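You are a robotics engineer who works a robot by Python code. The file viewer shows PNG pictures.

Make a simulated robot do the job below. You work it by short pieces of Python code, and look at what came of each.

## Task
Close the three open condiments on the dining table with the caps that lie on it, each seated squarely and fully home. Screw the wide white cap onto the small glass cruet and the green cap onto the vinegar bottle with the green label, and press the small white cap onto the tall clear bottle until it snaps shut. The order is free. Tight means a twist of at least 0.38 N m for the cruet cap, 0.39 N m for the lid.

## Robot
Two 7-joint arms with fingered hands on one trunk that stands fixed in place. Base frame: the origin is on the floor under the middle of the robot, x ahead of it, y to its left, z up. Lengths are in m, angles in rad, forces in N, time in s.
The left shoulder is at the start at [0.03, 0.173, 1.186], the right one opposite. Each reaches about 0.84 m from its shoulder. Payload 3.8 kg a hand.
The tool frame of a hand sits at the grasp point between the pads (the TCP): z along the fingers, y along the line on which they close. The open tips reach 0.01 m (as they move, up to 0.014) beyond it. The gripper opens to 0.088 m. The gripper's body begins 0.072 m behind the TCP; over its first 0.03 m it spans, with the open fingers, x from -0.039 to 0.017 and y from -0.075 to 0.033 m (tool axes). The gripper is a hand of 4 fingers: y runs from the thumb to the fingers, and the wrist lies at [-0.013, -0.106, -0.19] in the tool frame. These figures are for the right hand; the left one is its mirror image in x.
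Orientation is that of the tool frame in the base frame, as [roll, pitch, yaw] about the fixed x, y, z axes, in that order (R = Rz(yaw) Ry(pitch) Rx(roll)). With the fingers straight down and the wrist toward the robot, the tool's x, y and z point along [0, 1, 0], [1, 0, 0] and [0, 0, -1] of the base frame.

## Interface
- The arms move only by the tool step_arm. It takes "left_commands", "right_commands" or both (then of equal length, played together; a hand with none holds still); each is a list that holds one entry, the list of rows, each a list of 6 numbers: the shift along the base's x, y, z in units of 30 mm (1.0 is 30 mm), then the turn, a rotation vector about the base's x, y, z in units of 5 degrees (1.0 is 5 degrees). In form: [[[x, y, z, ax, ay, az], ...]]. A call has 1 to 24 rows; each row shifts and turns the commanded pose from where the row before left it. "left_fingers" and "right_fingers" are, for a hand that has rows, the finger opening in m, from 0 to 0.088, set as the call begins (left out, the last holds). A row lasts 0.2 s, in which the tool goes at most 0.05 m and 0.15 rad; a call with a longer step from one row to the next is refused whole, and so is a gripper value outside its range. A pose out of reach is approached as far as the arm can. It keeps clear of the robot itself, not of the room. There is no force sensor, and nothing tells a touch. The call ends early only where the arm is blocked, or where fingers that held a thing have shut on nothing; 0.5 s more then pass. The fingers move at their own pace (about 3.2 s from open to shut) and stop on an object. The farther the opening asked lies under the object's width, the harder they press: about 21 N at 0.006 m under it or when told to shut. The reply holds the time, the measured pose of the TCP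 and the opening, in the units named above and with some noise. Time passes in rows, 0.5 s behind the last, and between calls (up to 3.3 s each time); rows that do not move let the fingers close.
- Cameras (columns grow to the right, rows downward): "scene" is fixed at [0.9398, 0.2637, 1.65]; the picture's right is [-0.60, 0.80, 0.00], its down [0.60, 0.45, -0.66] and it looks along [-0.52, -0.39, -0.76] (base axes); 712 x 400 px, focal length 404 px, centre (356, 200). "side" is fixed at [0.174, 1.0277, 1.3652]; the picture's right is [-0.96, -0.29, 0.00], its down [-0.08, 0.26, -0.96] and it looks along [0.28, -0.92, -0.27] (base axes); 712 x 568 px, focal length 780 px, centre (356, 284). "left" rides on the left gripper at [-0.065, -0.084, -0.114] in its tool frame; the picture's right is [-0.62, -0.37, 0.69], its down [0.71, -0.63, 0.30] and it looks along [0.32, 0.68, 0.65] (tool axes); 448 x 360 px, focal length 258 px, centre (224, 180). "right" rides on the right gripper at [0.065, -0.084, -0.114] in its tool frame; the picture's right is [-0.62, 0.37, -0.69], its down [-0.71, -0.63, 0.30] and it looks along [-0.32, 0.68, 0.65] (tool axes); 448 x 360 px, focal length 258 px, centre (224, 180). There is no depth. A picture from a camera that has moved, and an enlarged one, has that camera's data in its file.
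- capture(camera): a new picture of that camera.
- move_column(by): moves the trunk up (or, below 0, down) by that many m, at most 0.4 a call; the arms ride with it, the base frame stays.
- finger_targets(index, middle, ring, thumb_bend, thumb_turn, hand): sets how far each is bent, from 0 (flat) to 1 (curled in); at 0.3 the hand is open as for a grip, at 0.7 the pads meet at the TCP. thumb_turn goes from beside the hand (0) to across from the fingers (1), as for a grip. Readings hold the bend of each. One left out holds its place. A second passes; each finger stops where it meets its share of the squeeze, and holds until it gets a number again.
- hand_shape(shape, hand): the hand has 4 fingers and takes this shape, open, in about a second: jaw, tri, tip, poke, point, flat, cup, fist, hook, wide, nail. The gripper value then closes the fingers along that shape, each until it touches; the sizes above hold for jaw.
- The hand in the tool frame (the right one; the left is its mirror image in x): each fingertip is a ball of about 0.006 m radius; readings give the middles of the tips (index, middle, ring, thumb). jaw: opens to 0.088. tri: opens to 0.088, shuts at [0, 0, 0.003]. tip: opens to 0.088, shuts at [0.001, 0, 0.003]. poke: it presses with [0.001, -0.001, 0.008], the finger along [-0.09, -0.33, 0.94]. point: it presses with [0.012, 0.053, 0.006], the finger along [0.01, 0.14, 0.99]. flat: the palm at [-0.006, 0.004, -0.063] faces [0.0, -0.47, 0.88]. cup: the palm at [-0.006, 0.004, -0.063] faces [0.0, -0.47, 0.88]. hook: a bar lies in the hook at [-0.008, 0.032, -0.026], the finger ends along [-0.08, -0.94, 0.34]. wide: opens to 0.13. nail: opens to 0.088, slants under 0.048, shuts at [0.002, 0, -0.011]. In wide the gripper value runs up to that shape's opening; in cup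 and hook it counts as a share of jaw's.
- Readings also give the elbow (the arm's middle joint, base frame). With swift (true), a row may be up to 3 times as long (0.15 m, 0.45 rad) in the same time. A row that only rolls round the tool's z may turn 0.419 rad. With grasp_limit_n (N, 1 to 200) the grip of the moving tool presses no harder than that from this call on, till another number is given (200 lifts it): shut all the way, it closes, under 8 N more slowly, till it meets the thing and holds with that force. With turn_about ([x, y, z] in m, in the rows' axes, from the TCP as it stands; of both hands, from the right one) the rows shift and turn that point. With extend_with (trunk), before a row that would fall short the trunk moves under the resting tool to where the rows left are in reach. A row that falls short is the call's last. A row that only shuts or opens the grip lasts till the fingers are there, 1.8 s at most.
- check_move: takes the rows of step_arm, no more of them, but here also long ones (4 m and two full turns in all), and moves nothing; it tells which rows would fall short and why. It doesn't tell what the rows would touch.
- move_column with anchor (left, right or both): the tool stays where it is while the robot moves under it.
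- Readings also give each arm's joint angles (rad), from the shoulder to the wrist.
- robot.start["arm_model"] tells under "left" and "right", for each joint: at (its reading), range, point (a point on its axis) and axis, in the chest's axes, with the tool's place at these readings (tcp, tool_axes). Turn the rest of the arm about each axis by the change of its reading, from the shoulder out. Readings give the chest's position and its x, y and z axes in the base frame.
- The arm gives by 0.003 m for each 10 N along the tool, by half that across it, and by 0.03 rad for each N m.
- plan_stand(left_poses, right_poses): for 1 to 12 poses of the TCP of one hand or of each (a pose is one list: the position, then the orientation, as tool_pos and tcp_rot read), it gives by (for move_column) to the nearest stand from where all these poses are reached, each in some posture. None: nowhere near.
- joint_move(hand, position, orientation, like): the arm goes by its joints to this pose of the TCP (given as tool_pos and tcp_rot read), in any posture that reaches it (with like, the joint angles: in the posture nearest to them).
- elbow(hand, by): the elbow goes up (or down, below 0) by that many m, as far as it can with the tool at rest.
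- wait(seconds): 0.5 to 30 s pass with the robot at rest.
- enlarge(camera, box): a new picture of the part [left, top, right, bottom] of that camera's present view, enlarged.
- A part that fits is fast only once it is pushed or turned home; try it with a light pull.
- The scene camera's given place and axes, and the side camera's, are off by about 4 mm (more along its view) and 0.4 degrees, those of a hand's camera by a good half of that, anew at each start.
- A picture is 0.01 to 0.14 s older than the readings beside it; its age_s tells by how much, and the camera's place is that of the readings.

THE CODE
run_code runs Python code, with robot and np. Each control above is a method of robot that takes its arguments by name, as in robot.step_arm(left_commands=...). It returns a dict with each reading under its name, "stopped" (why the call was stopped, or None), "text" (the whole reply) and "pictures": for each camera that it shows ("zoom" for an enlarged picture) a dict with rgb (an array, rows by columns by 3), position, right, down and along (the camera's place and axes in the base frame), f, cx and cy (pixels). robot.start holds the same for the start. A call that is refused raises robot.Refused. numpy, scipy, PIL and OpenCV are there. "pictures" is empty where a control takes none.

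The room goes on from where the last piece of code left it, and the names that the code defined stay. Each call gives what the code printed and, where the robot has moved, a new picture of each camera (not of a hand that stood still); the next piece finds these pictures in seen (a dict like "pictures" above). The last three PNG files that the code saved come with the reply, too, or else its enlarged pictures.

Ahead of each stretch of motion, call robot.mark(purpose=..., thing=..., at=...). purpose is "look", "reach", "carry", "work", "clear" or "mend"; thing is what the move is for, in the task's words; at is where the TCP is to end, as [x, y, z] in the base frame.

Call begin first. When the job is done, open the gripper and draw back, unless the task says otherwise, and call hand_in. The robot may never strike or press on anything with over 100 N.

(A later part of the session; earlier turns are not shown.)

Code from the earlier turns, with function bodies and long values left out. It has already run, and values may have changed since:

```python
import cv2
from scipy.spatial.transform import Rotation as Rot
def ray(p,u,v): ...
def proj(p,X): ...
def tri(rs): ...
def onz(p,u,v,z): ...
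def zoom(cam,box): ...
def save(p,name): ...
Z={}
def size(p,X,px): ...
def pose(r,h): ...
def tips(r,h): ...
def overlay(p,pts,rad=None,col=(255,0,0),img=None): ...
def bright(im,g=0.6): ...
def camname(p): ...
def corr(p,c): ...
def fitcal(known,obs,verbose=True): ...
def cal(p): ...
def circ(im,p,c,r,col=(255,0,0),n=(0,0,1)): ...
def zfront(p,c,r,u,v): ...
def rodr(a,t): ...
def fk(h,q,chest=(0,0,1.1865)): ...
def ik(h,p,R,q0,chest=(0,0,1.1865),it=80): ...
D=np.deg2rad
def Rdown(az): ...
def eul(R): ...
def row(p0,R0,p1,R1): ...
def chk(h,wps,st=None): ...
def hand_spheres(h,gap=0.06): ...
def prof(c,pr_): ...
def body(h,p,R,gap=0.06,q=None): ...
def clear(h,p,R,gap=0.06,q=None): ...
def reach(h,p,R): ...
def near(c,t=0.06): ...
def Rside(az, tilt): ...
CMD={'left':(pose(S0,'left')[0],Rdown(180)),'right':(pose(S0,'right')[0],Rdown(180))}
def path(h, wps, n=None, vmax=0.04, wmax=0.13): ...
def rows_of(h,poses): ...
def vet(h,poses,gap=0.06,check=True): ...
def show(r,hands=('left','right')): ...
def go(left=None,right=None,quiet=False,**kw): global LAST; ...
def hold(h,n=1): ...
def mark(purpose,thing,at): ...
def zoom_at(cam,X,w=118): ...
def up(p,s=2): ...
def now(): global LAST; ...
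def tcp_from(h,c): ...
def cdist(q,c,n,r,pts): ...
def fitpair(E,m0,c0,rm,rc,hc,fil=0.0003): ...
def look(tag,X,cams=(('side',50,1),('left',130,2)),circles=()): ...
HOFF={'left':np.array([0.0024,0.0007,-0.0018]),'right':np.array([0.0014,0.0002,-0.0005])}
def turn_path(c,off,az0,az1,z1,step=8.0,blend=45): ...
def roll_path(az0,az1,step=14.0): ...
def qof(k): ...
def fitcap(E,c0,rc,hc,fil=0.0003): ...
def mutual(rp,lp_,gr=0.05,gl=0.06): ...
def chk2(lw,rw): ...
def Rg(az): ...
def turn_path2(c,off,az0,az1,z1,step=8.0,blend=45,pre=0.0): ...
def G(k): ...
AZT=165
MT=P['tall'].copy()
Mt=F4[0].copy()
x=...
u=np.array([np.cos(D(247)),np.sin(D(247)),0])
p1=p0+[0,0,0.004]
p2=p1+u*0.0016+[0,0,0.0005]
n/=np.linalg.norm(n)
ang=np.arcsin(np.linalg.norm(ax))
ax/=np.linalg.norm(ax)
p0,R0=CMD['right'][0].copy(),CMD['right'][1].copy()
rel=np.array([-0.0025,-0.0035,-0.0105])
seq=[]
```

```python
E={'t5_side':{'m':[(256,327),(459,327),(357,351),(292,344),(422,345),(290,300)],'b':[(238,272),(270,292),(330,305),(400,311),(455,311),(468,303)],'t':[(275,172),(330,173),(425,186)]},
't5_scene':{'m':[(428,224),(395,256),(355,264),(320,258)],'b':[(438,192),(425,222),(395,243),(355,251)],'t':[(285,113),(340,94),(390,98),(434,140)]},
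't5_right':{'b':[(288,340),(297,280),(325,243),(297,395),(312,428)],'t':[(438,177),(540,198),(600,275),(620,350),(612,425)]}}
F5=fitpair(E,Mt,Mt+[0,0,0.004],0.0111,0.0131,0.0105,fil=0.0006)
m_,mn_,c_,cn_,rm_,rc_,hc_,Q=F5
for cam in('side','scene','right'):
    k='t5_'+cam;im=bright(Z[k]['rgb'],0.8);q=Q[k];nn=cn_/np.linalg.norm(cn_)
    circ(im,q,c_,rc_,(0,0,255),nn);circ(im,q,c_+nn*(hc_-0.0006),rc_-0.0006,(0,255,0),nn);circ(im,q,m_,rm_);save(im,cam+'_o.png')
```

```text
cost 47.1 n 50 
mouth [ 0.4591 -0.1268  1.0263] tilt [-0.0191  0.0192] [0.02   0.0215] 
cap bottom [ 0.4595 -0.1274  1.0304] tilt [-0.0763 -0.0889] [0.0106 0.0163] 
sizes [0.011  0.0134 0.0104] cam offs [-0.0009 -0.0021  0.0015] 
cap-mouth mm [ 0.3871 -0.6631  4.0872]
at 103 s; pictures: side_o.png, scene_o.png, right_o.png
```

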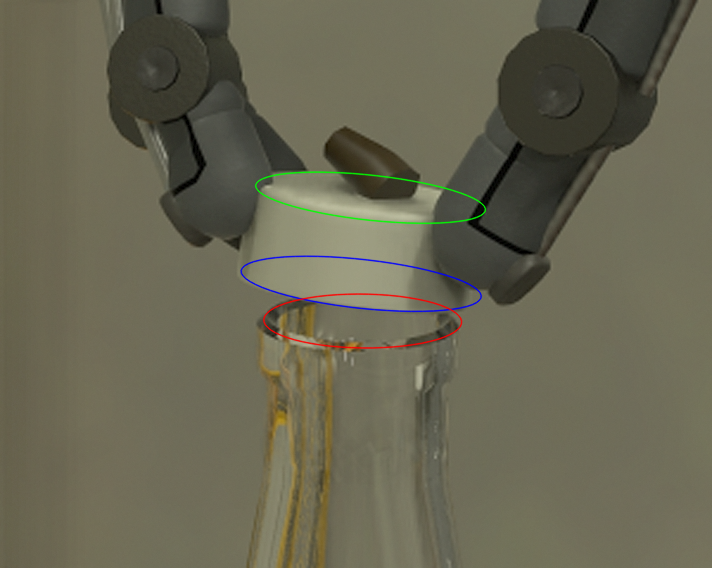

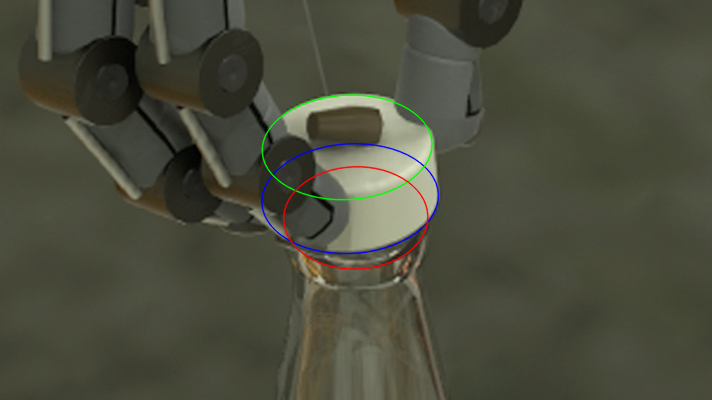

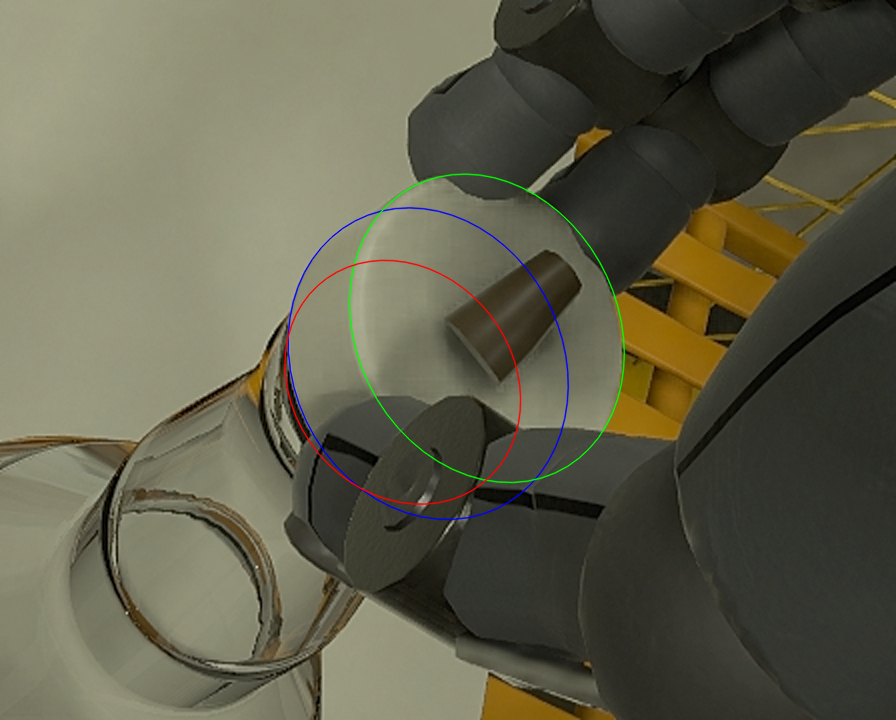

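```python
def tweak(n,shift,rel,ss=(0.25,0.7,1.0)):
    n=np.array([*n,1.]);n/=np.linalg.norm(n);rv=np.cross(n,[0,0,1]);p0,R0=CMD['right'];out=[]
    for s in ss:
        Rc=Rot.from_rotvec(rv*s).as_matrix();out.append((p0+rel-Rc@rel+np.array(shift)*s,Rc@R0))
    return out
rel=np.array([-0.0005,0.002,-0.012])
seq=tweak([-0.072,-0.095],[-0.0003,0.0003,-0.0022],rel)
mark('mend','small white cap',seq[-1][0])
r=go(right=seq)
look('t6',MT+[0,0,0.002],cams=(('side',40,1),('scene',36,1),('right',110,2)),circles=[])
```

```text
t 104.3 stopped None chest z 1.1852
right pos [ 0.4609 -0.1244  1.0376] err mm [0.1 1.7 0.9] rot err mrad [-2.1 -1.  -1.3] gap 0.0172
   bend [0.64, 0.62, 1.0, 0.59, 1.0] tips [[0.0081, 0.0131, 0.004], [-0.006, 0.015, 0.0029], [-0.0214, -0.0028, -0.0545], [0.0025, -0.017, 0.002]] 
   q [-0.859, 0.588, -0.864, 2.299, -0.068, -0.204, 0.515] elbow [0.1793, -0.1371, 1.4732]
at 104 s; pictures: scene, right, side, side_o.png, scene_o.png, right_o.png
```

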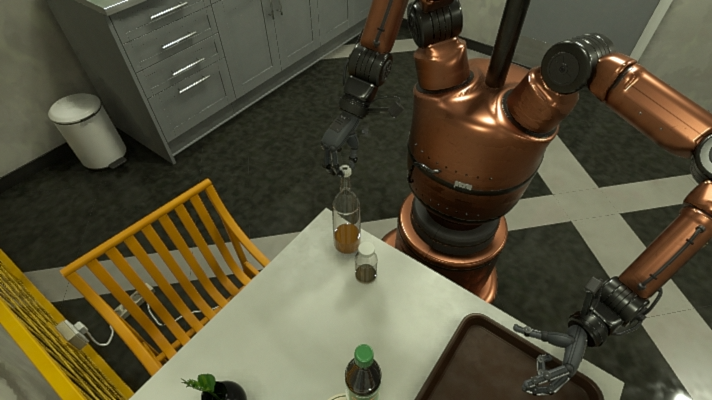

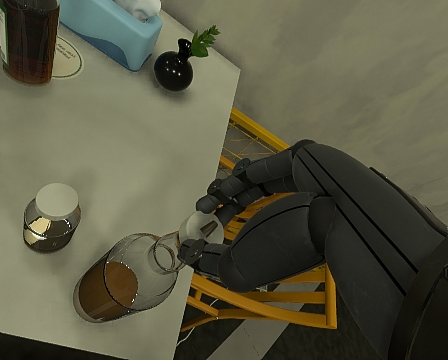

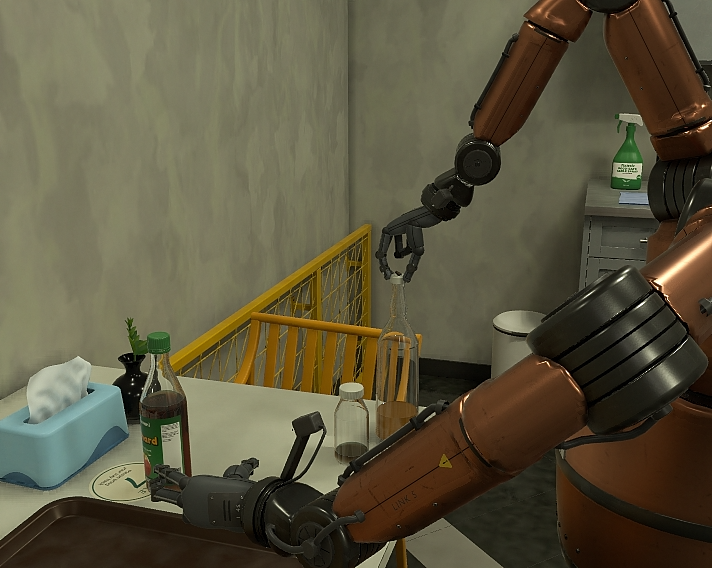

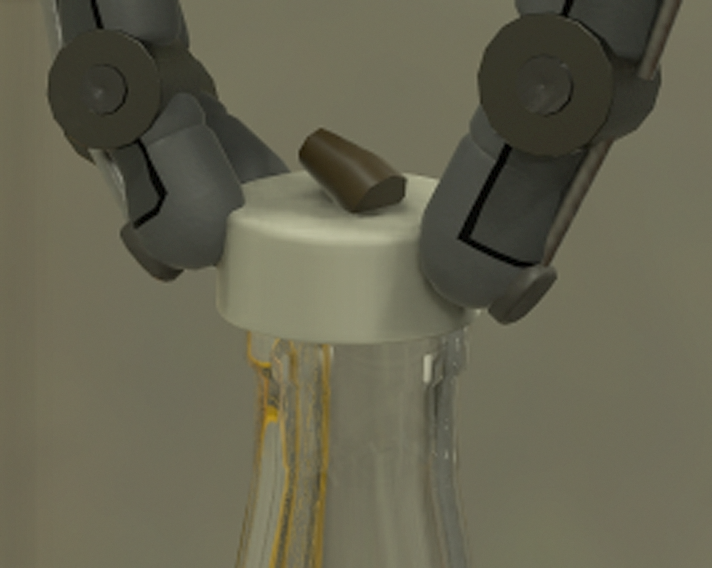

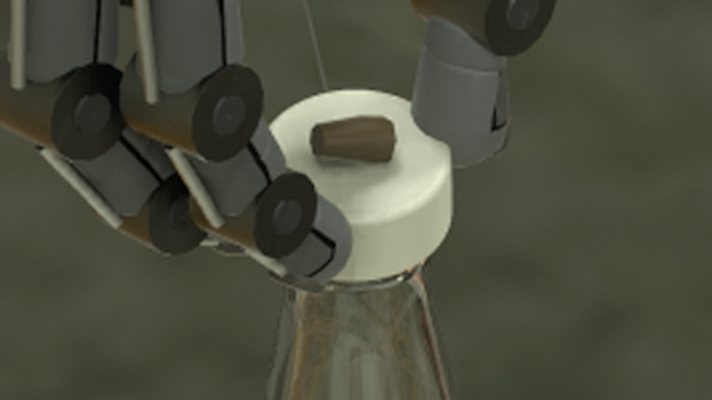

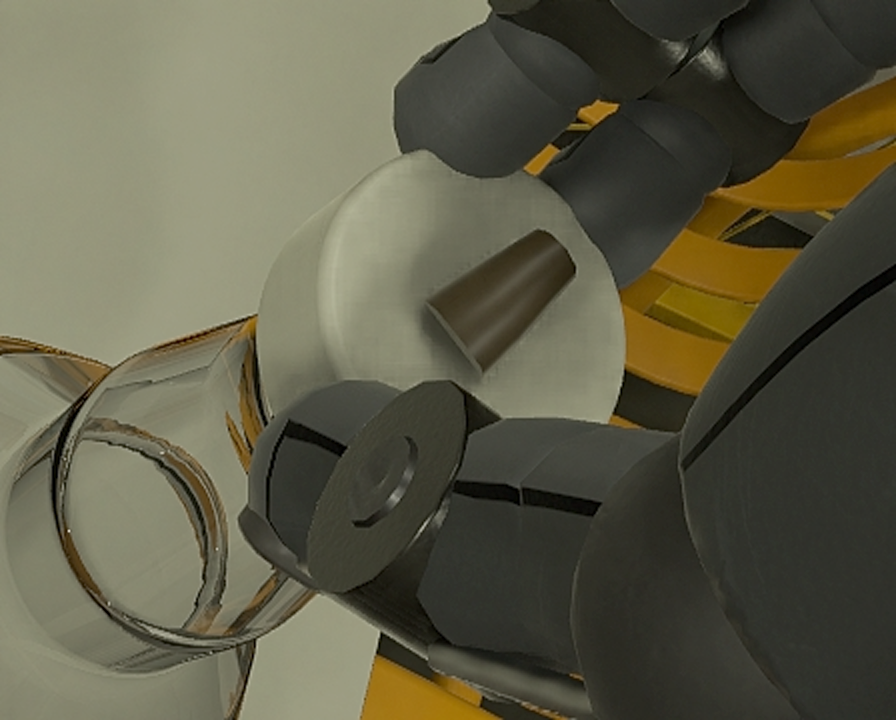

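```python
def rect(k,c,hw=0.02,zlo=-0.016,zhi=0.014,s=20000):
    # picture resampled on the upright plane through c that faces the camera: 20 px a mm
    q=qof(k);d=np.array(c)-q['position'];d[2]=0;d/=np.linalg.norm(d);e=np.cross(d,[0,0,1])
    A,B=np.meshgrid(np.arange(-hw,hw,1/s),np.arange(zhi,zlo,-1/s));X=np.array(c)+A[...,None]*e+B[...,None]*np.array([0,0,1.]);uv=proj(q,X).astype(np.float32)
    im=bright(cv2.remap(q['rgb'],uv[...,0]-0.5,uv[...,1]-0.5,cv2.INTER_CUBIC),0.7).copy()
    for a in(-0.0131,0.0131): 
        u_=int(round((a+hw)*s));im[::4,u_]=(0,0,255)
    for a in(-0.0111,0.0111):
        u_=int(round((a+hw)*s));im[::4,u_]=(255,0,0)
    im[int(zhi*s),::4]=(255,0,0);return im,e
Mn=tri([ray(qof('t5_side'),357.5+0.5,324),ray(qof('t5_scene'),356+0.5,217)])[0]
def onray(k,u_,v_,X):
    o,d=ray(qof(k),u_+0.5,v_+0.5);return o+d*((X-o)@d)
Ms={'side':onray('t5_side',357.5,323,Mn),'scene':onray('t5_scene',356,215,Mn)}
for cam in('side','scene'):
    ims=[rect(t+'_'+cam,Ms[cam],zlo=-0.022 if cam=='scene' else -0.014)[0] for t in('t5','t6')];print(cam,rect('t6_'+cam,Ms[cam])[1]);save(np.hstack(ims),cam+'_r.png')
```

```text
side [-0.9707 -0.2404  0.    ]
scene [-0.6291  0.7773  0.    ]
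at 104 s; pictures: side_r.png, scene_r.png
```

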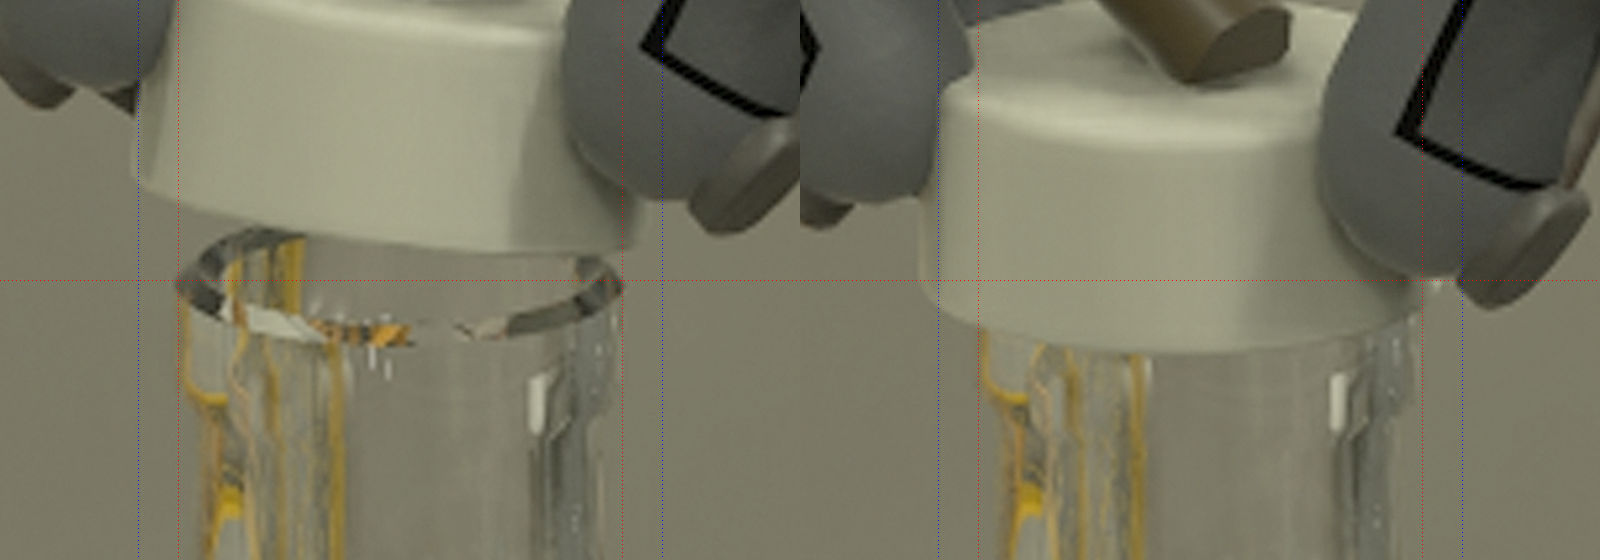

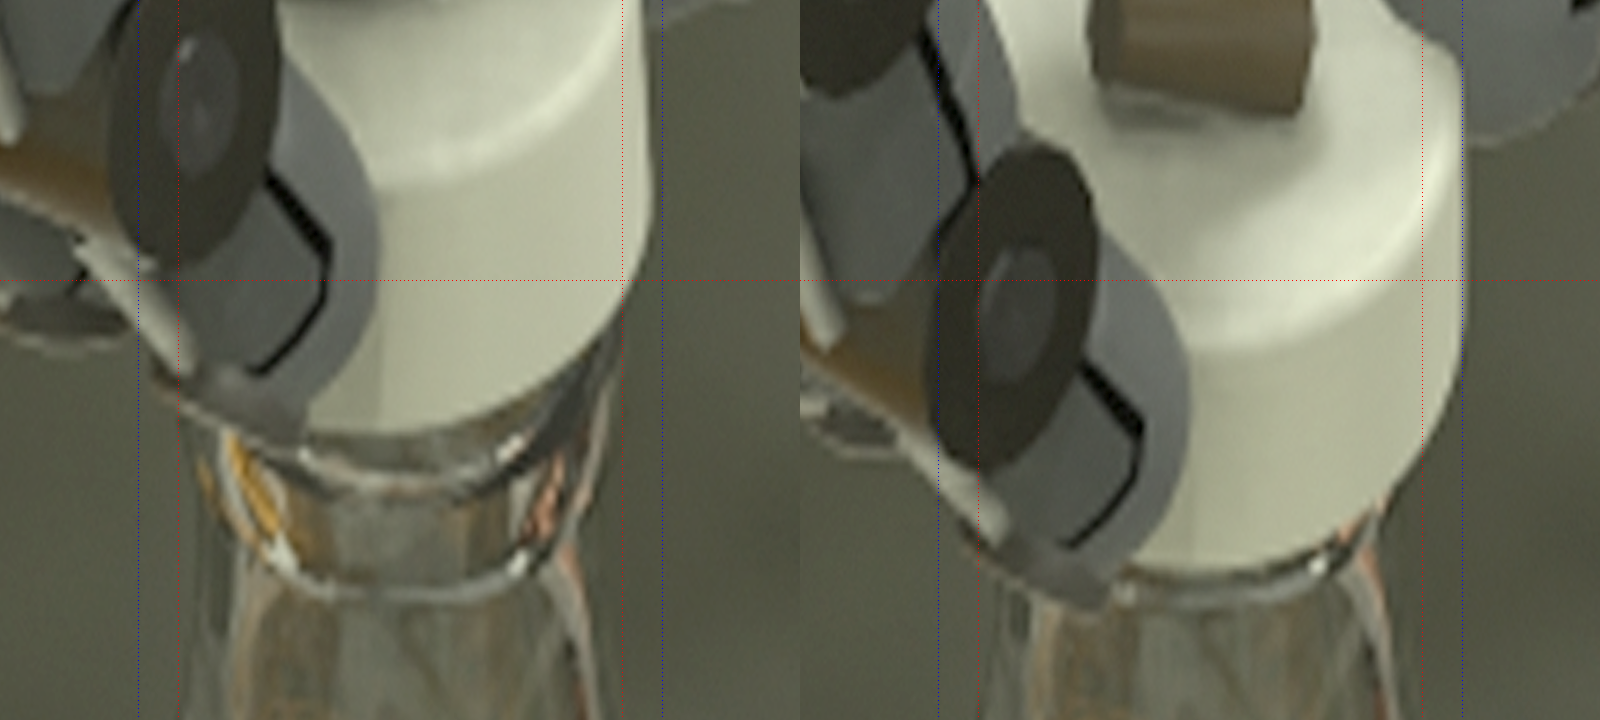

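```python
RS=CMD['right'][1].copy()
p1=CMD['right'][0]+[-0.0006,-0.0007,0.0003]
r=go(right=[(p1,RS)])
def rects(tag,prev):
    for cam in('side','scene'):
        Z[tag+'_'+cam]=zoom_at(cam,MT,46)
        save(np.hstack([rect(t+'_'+cam,Ms[cam],zlo=-0.026 if cam=='scene' else -0.016)[0] for t in(prev,tag)]),cam+'_r.png')
rects('t7','t6')
```

```text
t 105.1 stopped None chest z 1.1852
right pos [ 0.4593 -0.1269  1.0384] err mm [-0.9 -0.1  1.4] rot err mrad [-2.1 -1.  -1.3] gap 0.0172
   bend [0.64, 0.62, 1.0, 0.59, 1.0] tips [[0.0081, 0.0131, 0.004], [-0.006, 0.015, 0.0029], [-0.0214, -0.0028, -0.0545], [0.0025, -0.017, 0.002]] 
   q [-0.857, 0.586, -0.866, 2.304, -0.07, -0.209, 0.513] elbow [0.18, -0.1378, 1.4714]
at 105 s; pictures: scene, side, side_r.png, scene_r.png
```

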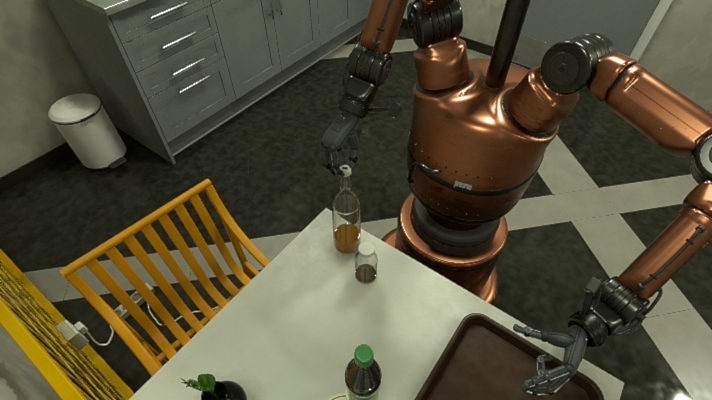

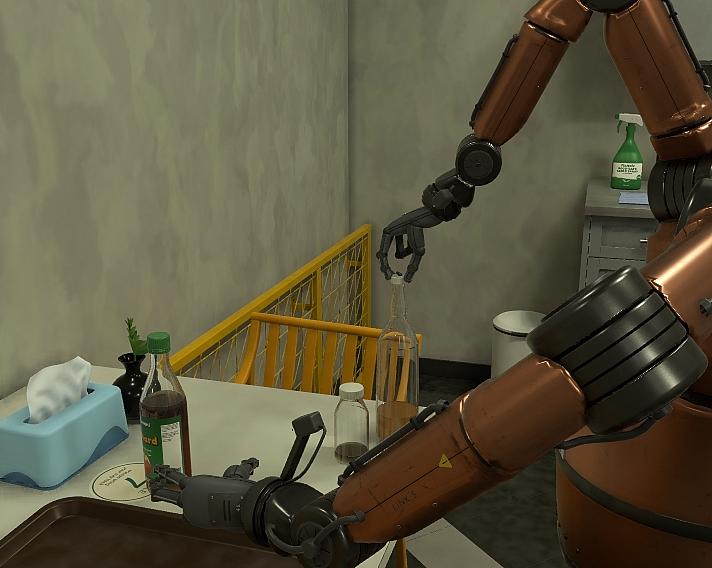

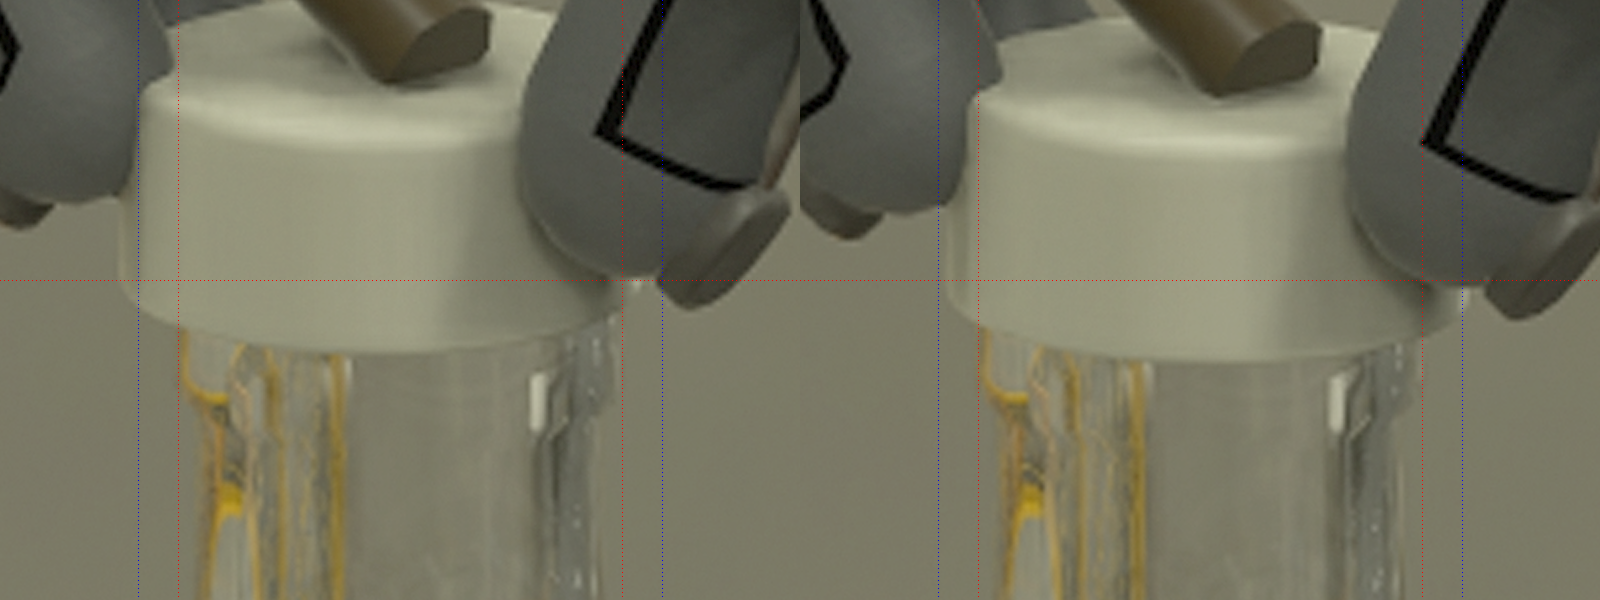

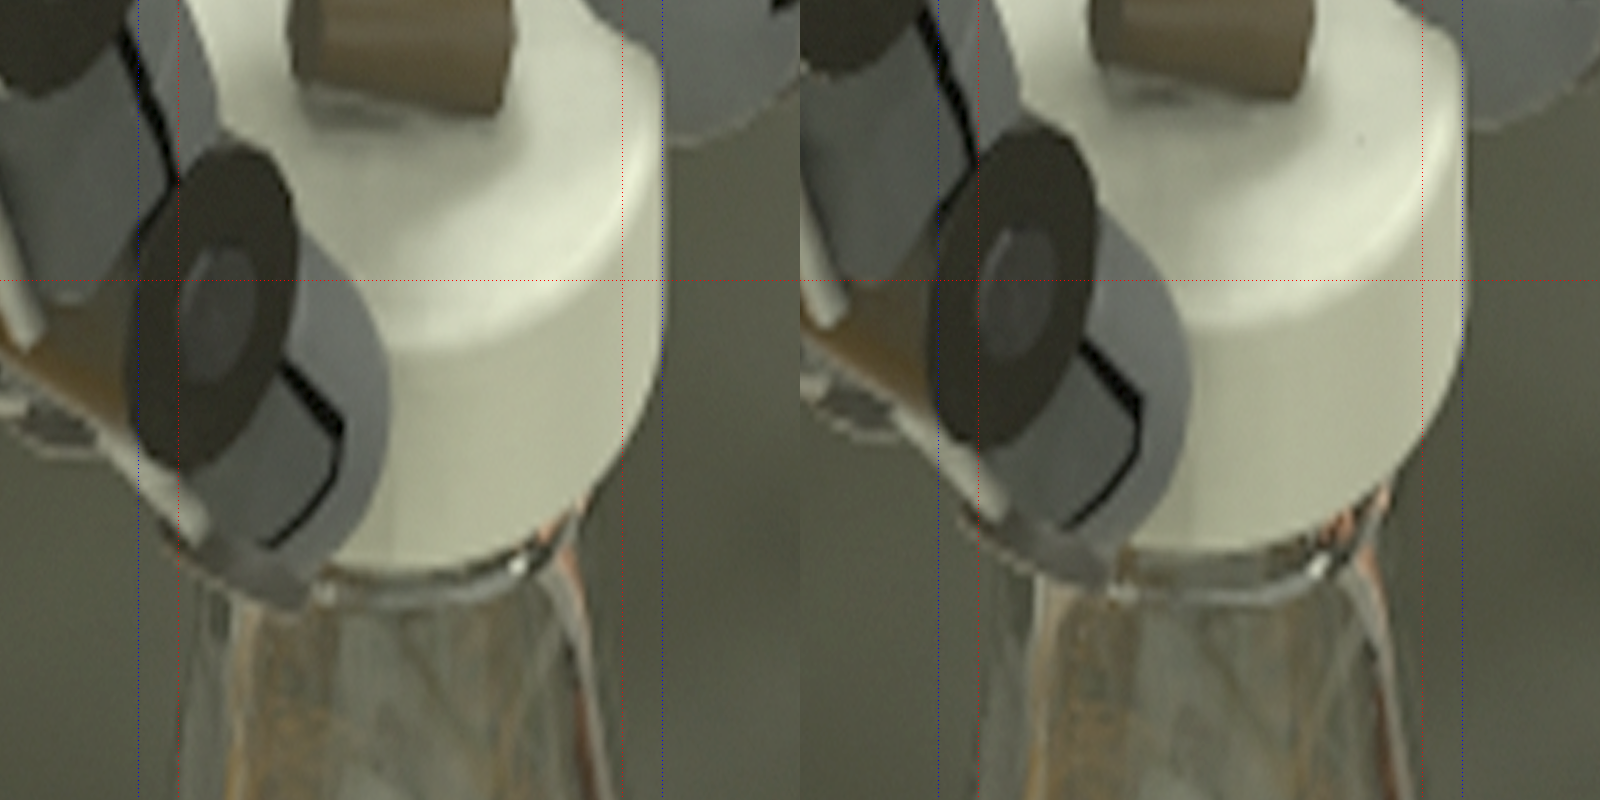

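```python
p0=CMD['right'][0].copy()
mark('work','small white cap',p0+[0.0003,0,-0.013])
r=go(right=[(p0+np.array([0.0003*s,0,-0.004*s]),RS) for s in(0.25,0.5,0.75,1.0)])
rects('t8','t7')
```

```text
t 106.6 stopped None chest z 1.1852
right pos [ 0.4609 -0.1244  1.0361] err mm [0.4 2.4 3.1] rot err mrad [-2.1 -1.  -1.3] gap 0.0172
   bend [0.64, 0.62, 1.0, 0.59, 1.0] tips [[0.0081, 0.0131, 0.004], [-0.006, 0.015, 0.0029], [-0.0214, -0.0028, -0.0545], [0.0025, -0.017, 0.002]] 
   q [-0.848, 0.593, -0.857, 2.302, -0.07, -0.216, 0.517] elbow [0.1812, -0.1383, 1.4689]
at 107 s; pictures: scene, side, side_r.png, scene_r.png
```

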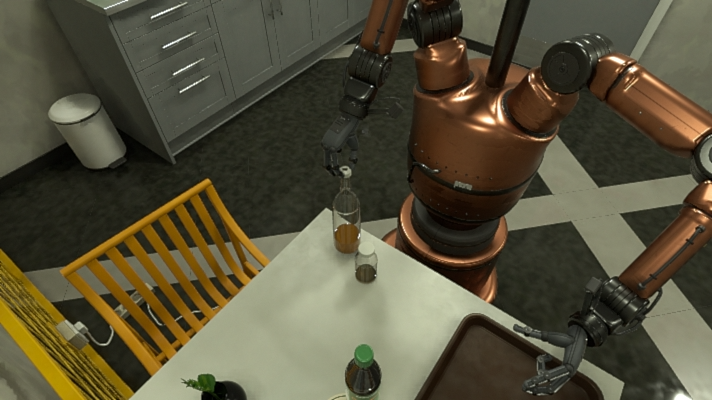

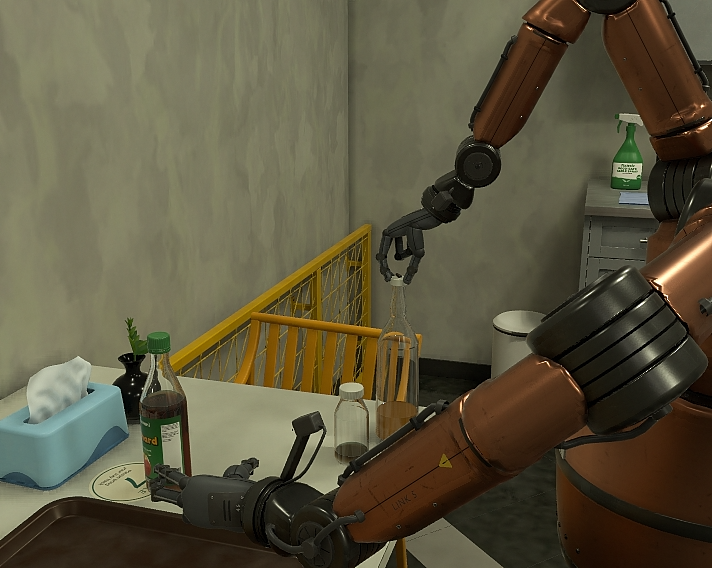

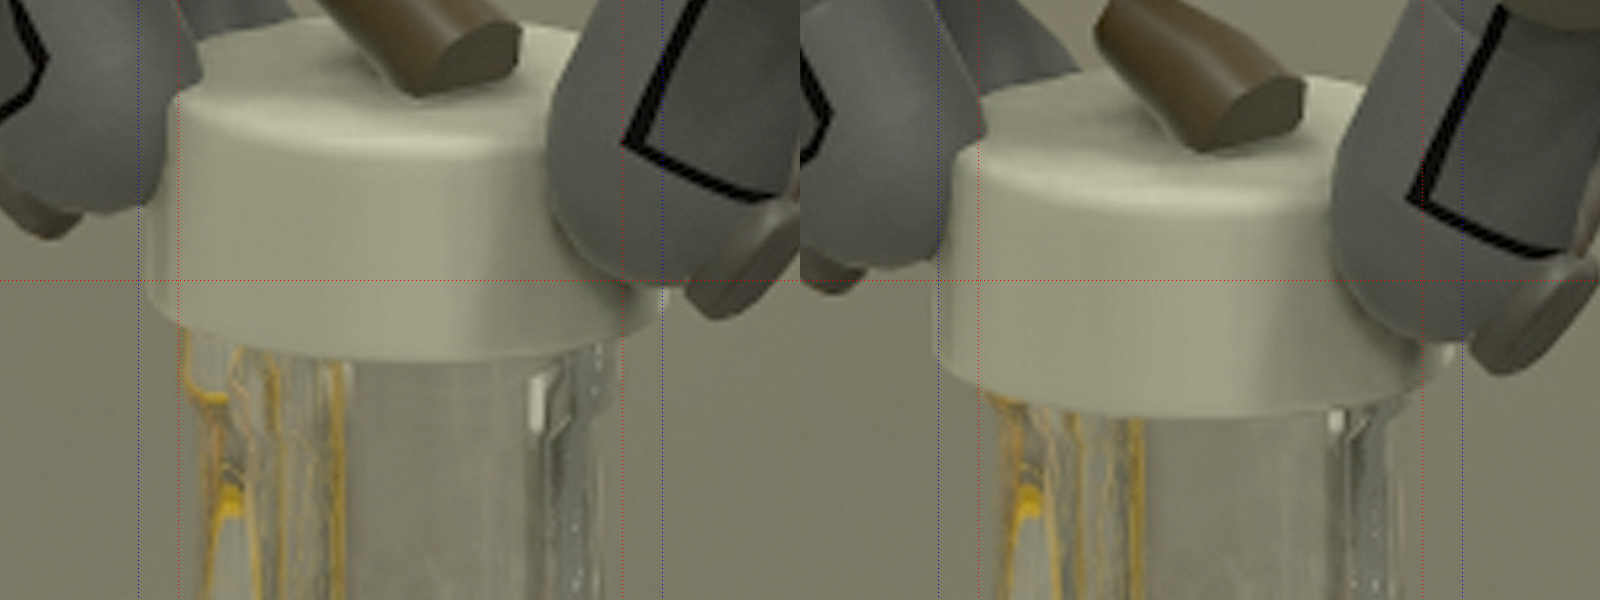

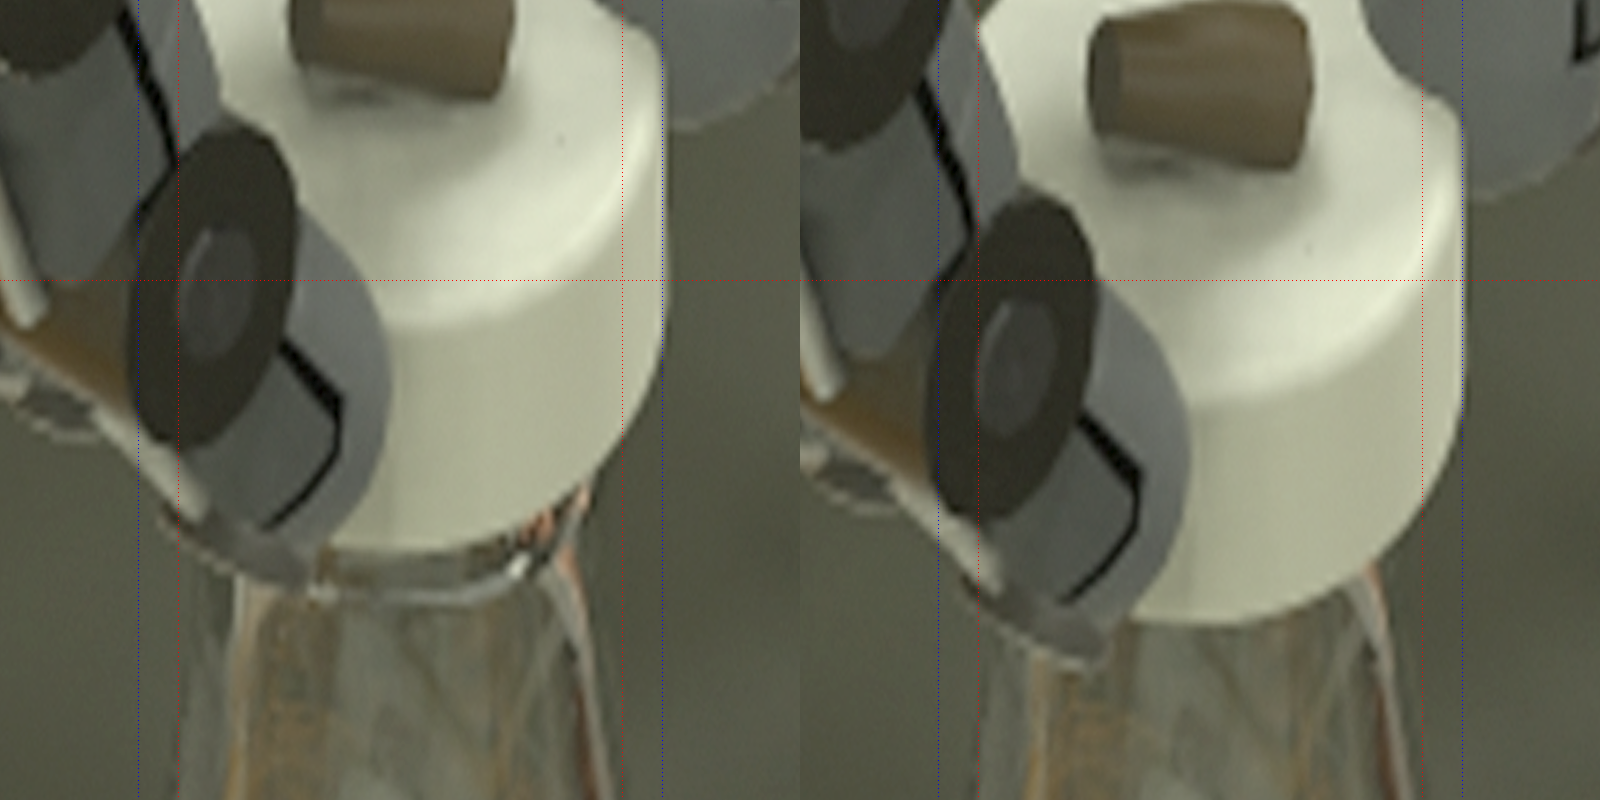

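```python
p0=CMD['right'][0].copy()
r=go(right=[(p0+np.array([-0.0002*s,0,-0.007*s]),RS) for s in(0.2,0.4,0.6,0.8,1.0)])
rects('t9','t8')
```

```text
t 107.8 stopped None chest z 1.1853
right pos [ 0.4613 -0.1254  1.0318] err mm [1.  1.4 5.8] rot err mrad [-0.4 -2.5 -1.5] gap 0.0172
   bend [0.64, 0.62, 1.0, 0.59, 1.0] tips [[0.0081, 0.0131, 0.004], [-0.006, 0.015, 0.0029], [-0.0214, -0.0028, -0.0545], [0.0014, -0.0169, 0.0019]] 
   q [-0.833, 0.604, -0.843, 2.304, -0.072, -0.234, 0.518] elbow [0.1856, -0.1369, 1.4639]
at 108 s; pictures: scene, right, side, side_r.png, scene_r.png
```

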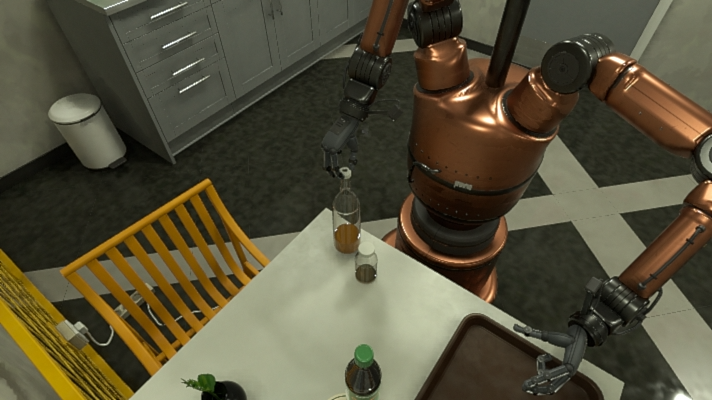

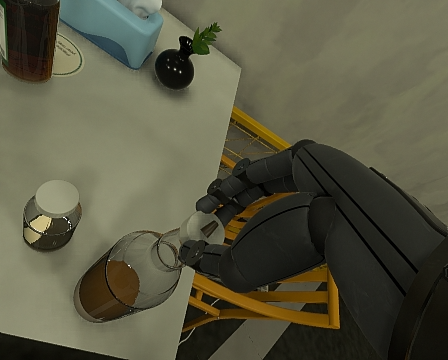

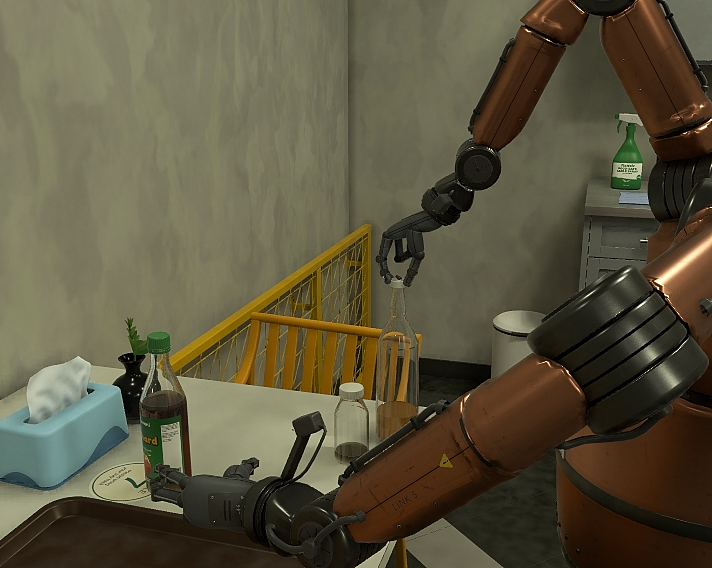

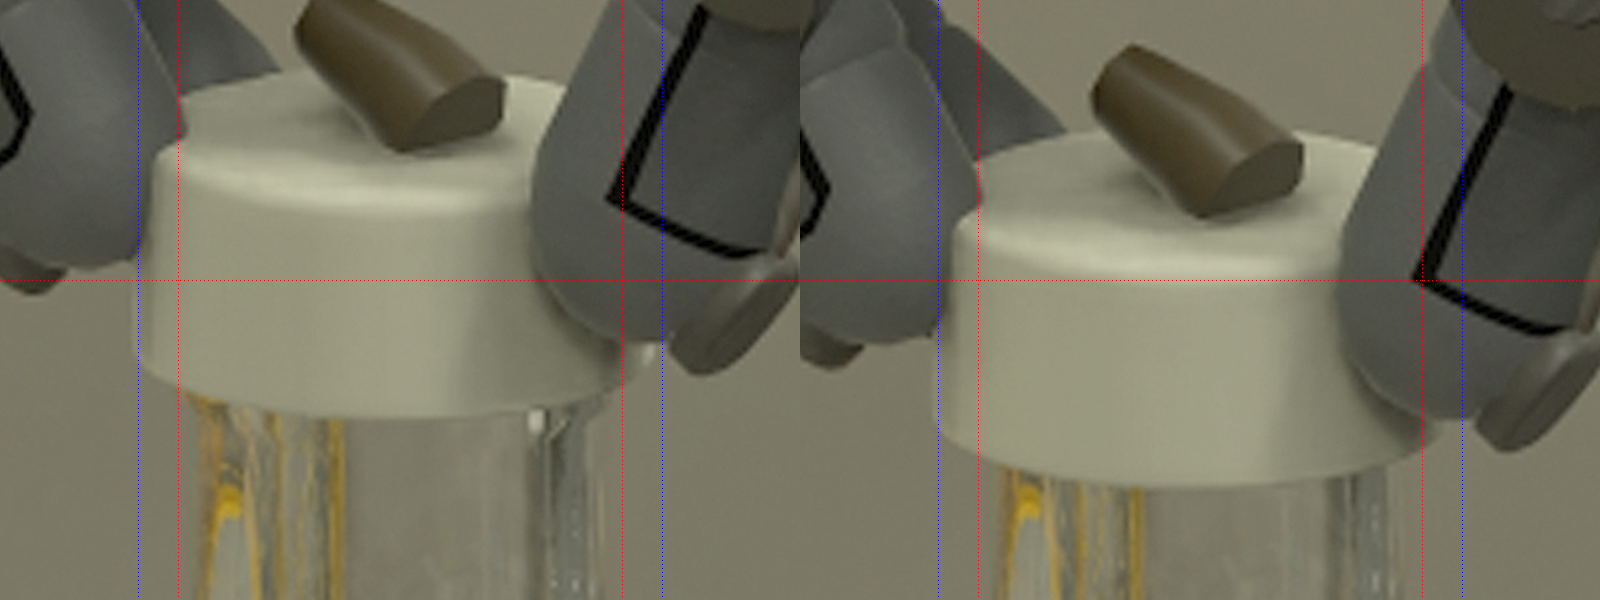

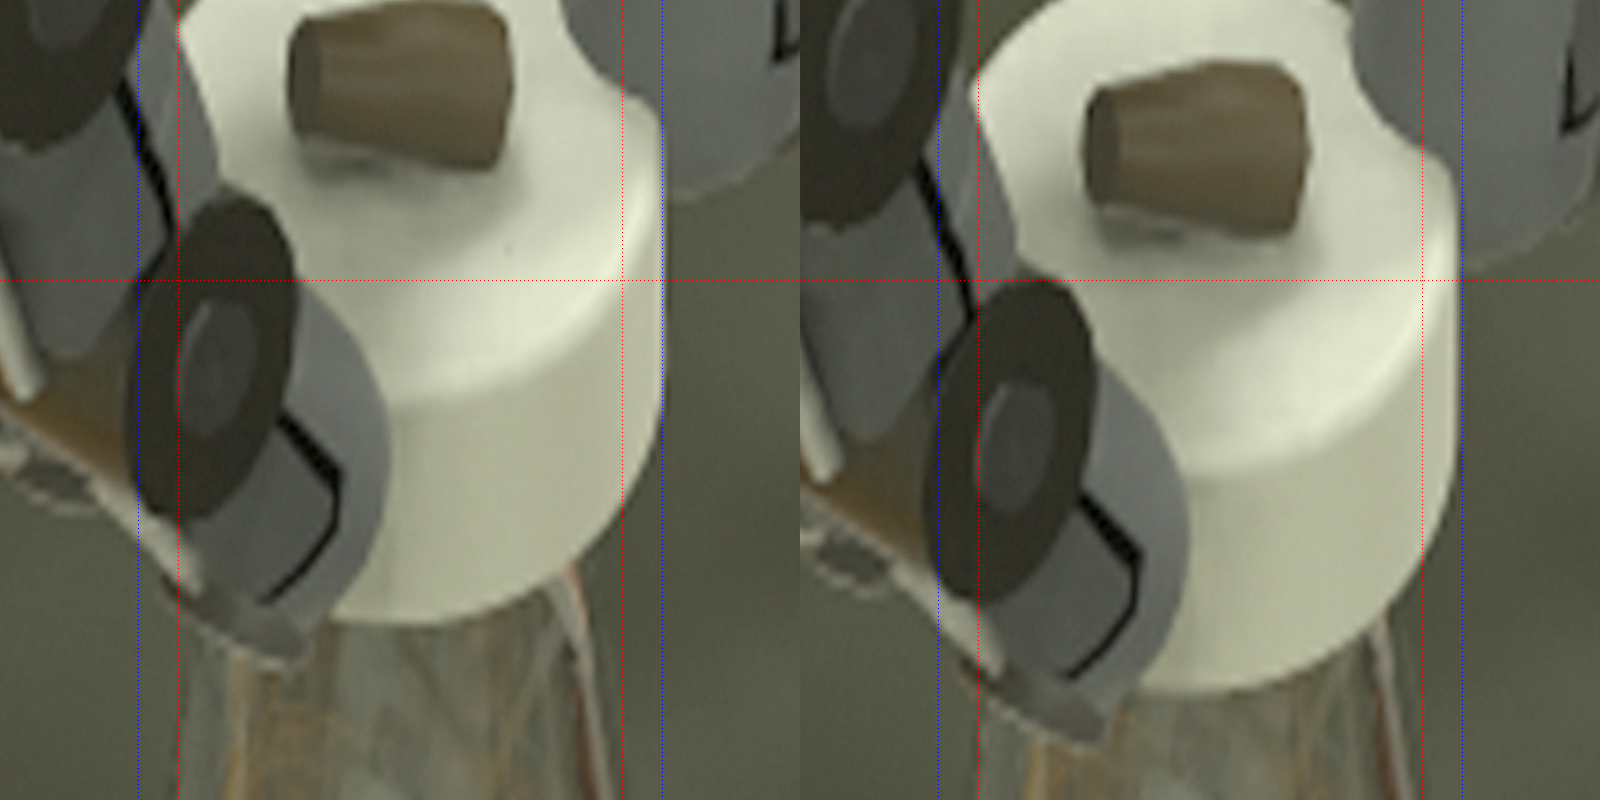

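```python
p0=CMD['right'][0].copy()
r=go(right=[(p0+np.array([-0.0002*s,0,-0.005*s]),RS) for s in(0.25,0.5,0.75,1.0)])
rects('t10','t9')
```

```text
t 109.0 stopped None chest z 1.1859
right pos [ 0.4614 -0.1257  1.0289] err mm [1.3 1.1 7.9] rot err mrad [-0.1 -8.9 -3.8] gap 0.0177
   bend [0.64, 0.63, 1.0, 0.59, 1.0] tips [[0.0081, 0.0131, 0.004], [-0.0062, 0.0136, 0.0015], [-0.0214, -0.0028, -0.0545], [0.0014, -0.0169, 0.0019]] 
   q [-0.819, 0.613, -0.833, 2.306, -0.072, -0.251, 0.522] elbow [0.1901, -0.135, 1.4644]
at 109 s; pictures: scene, right, side, side_r.png, scene_r.png
```

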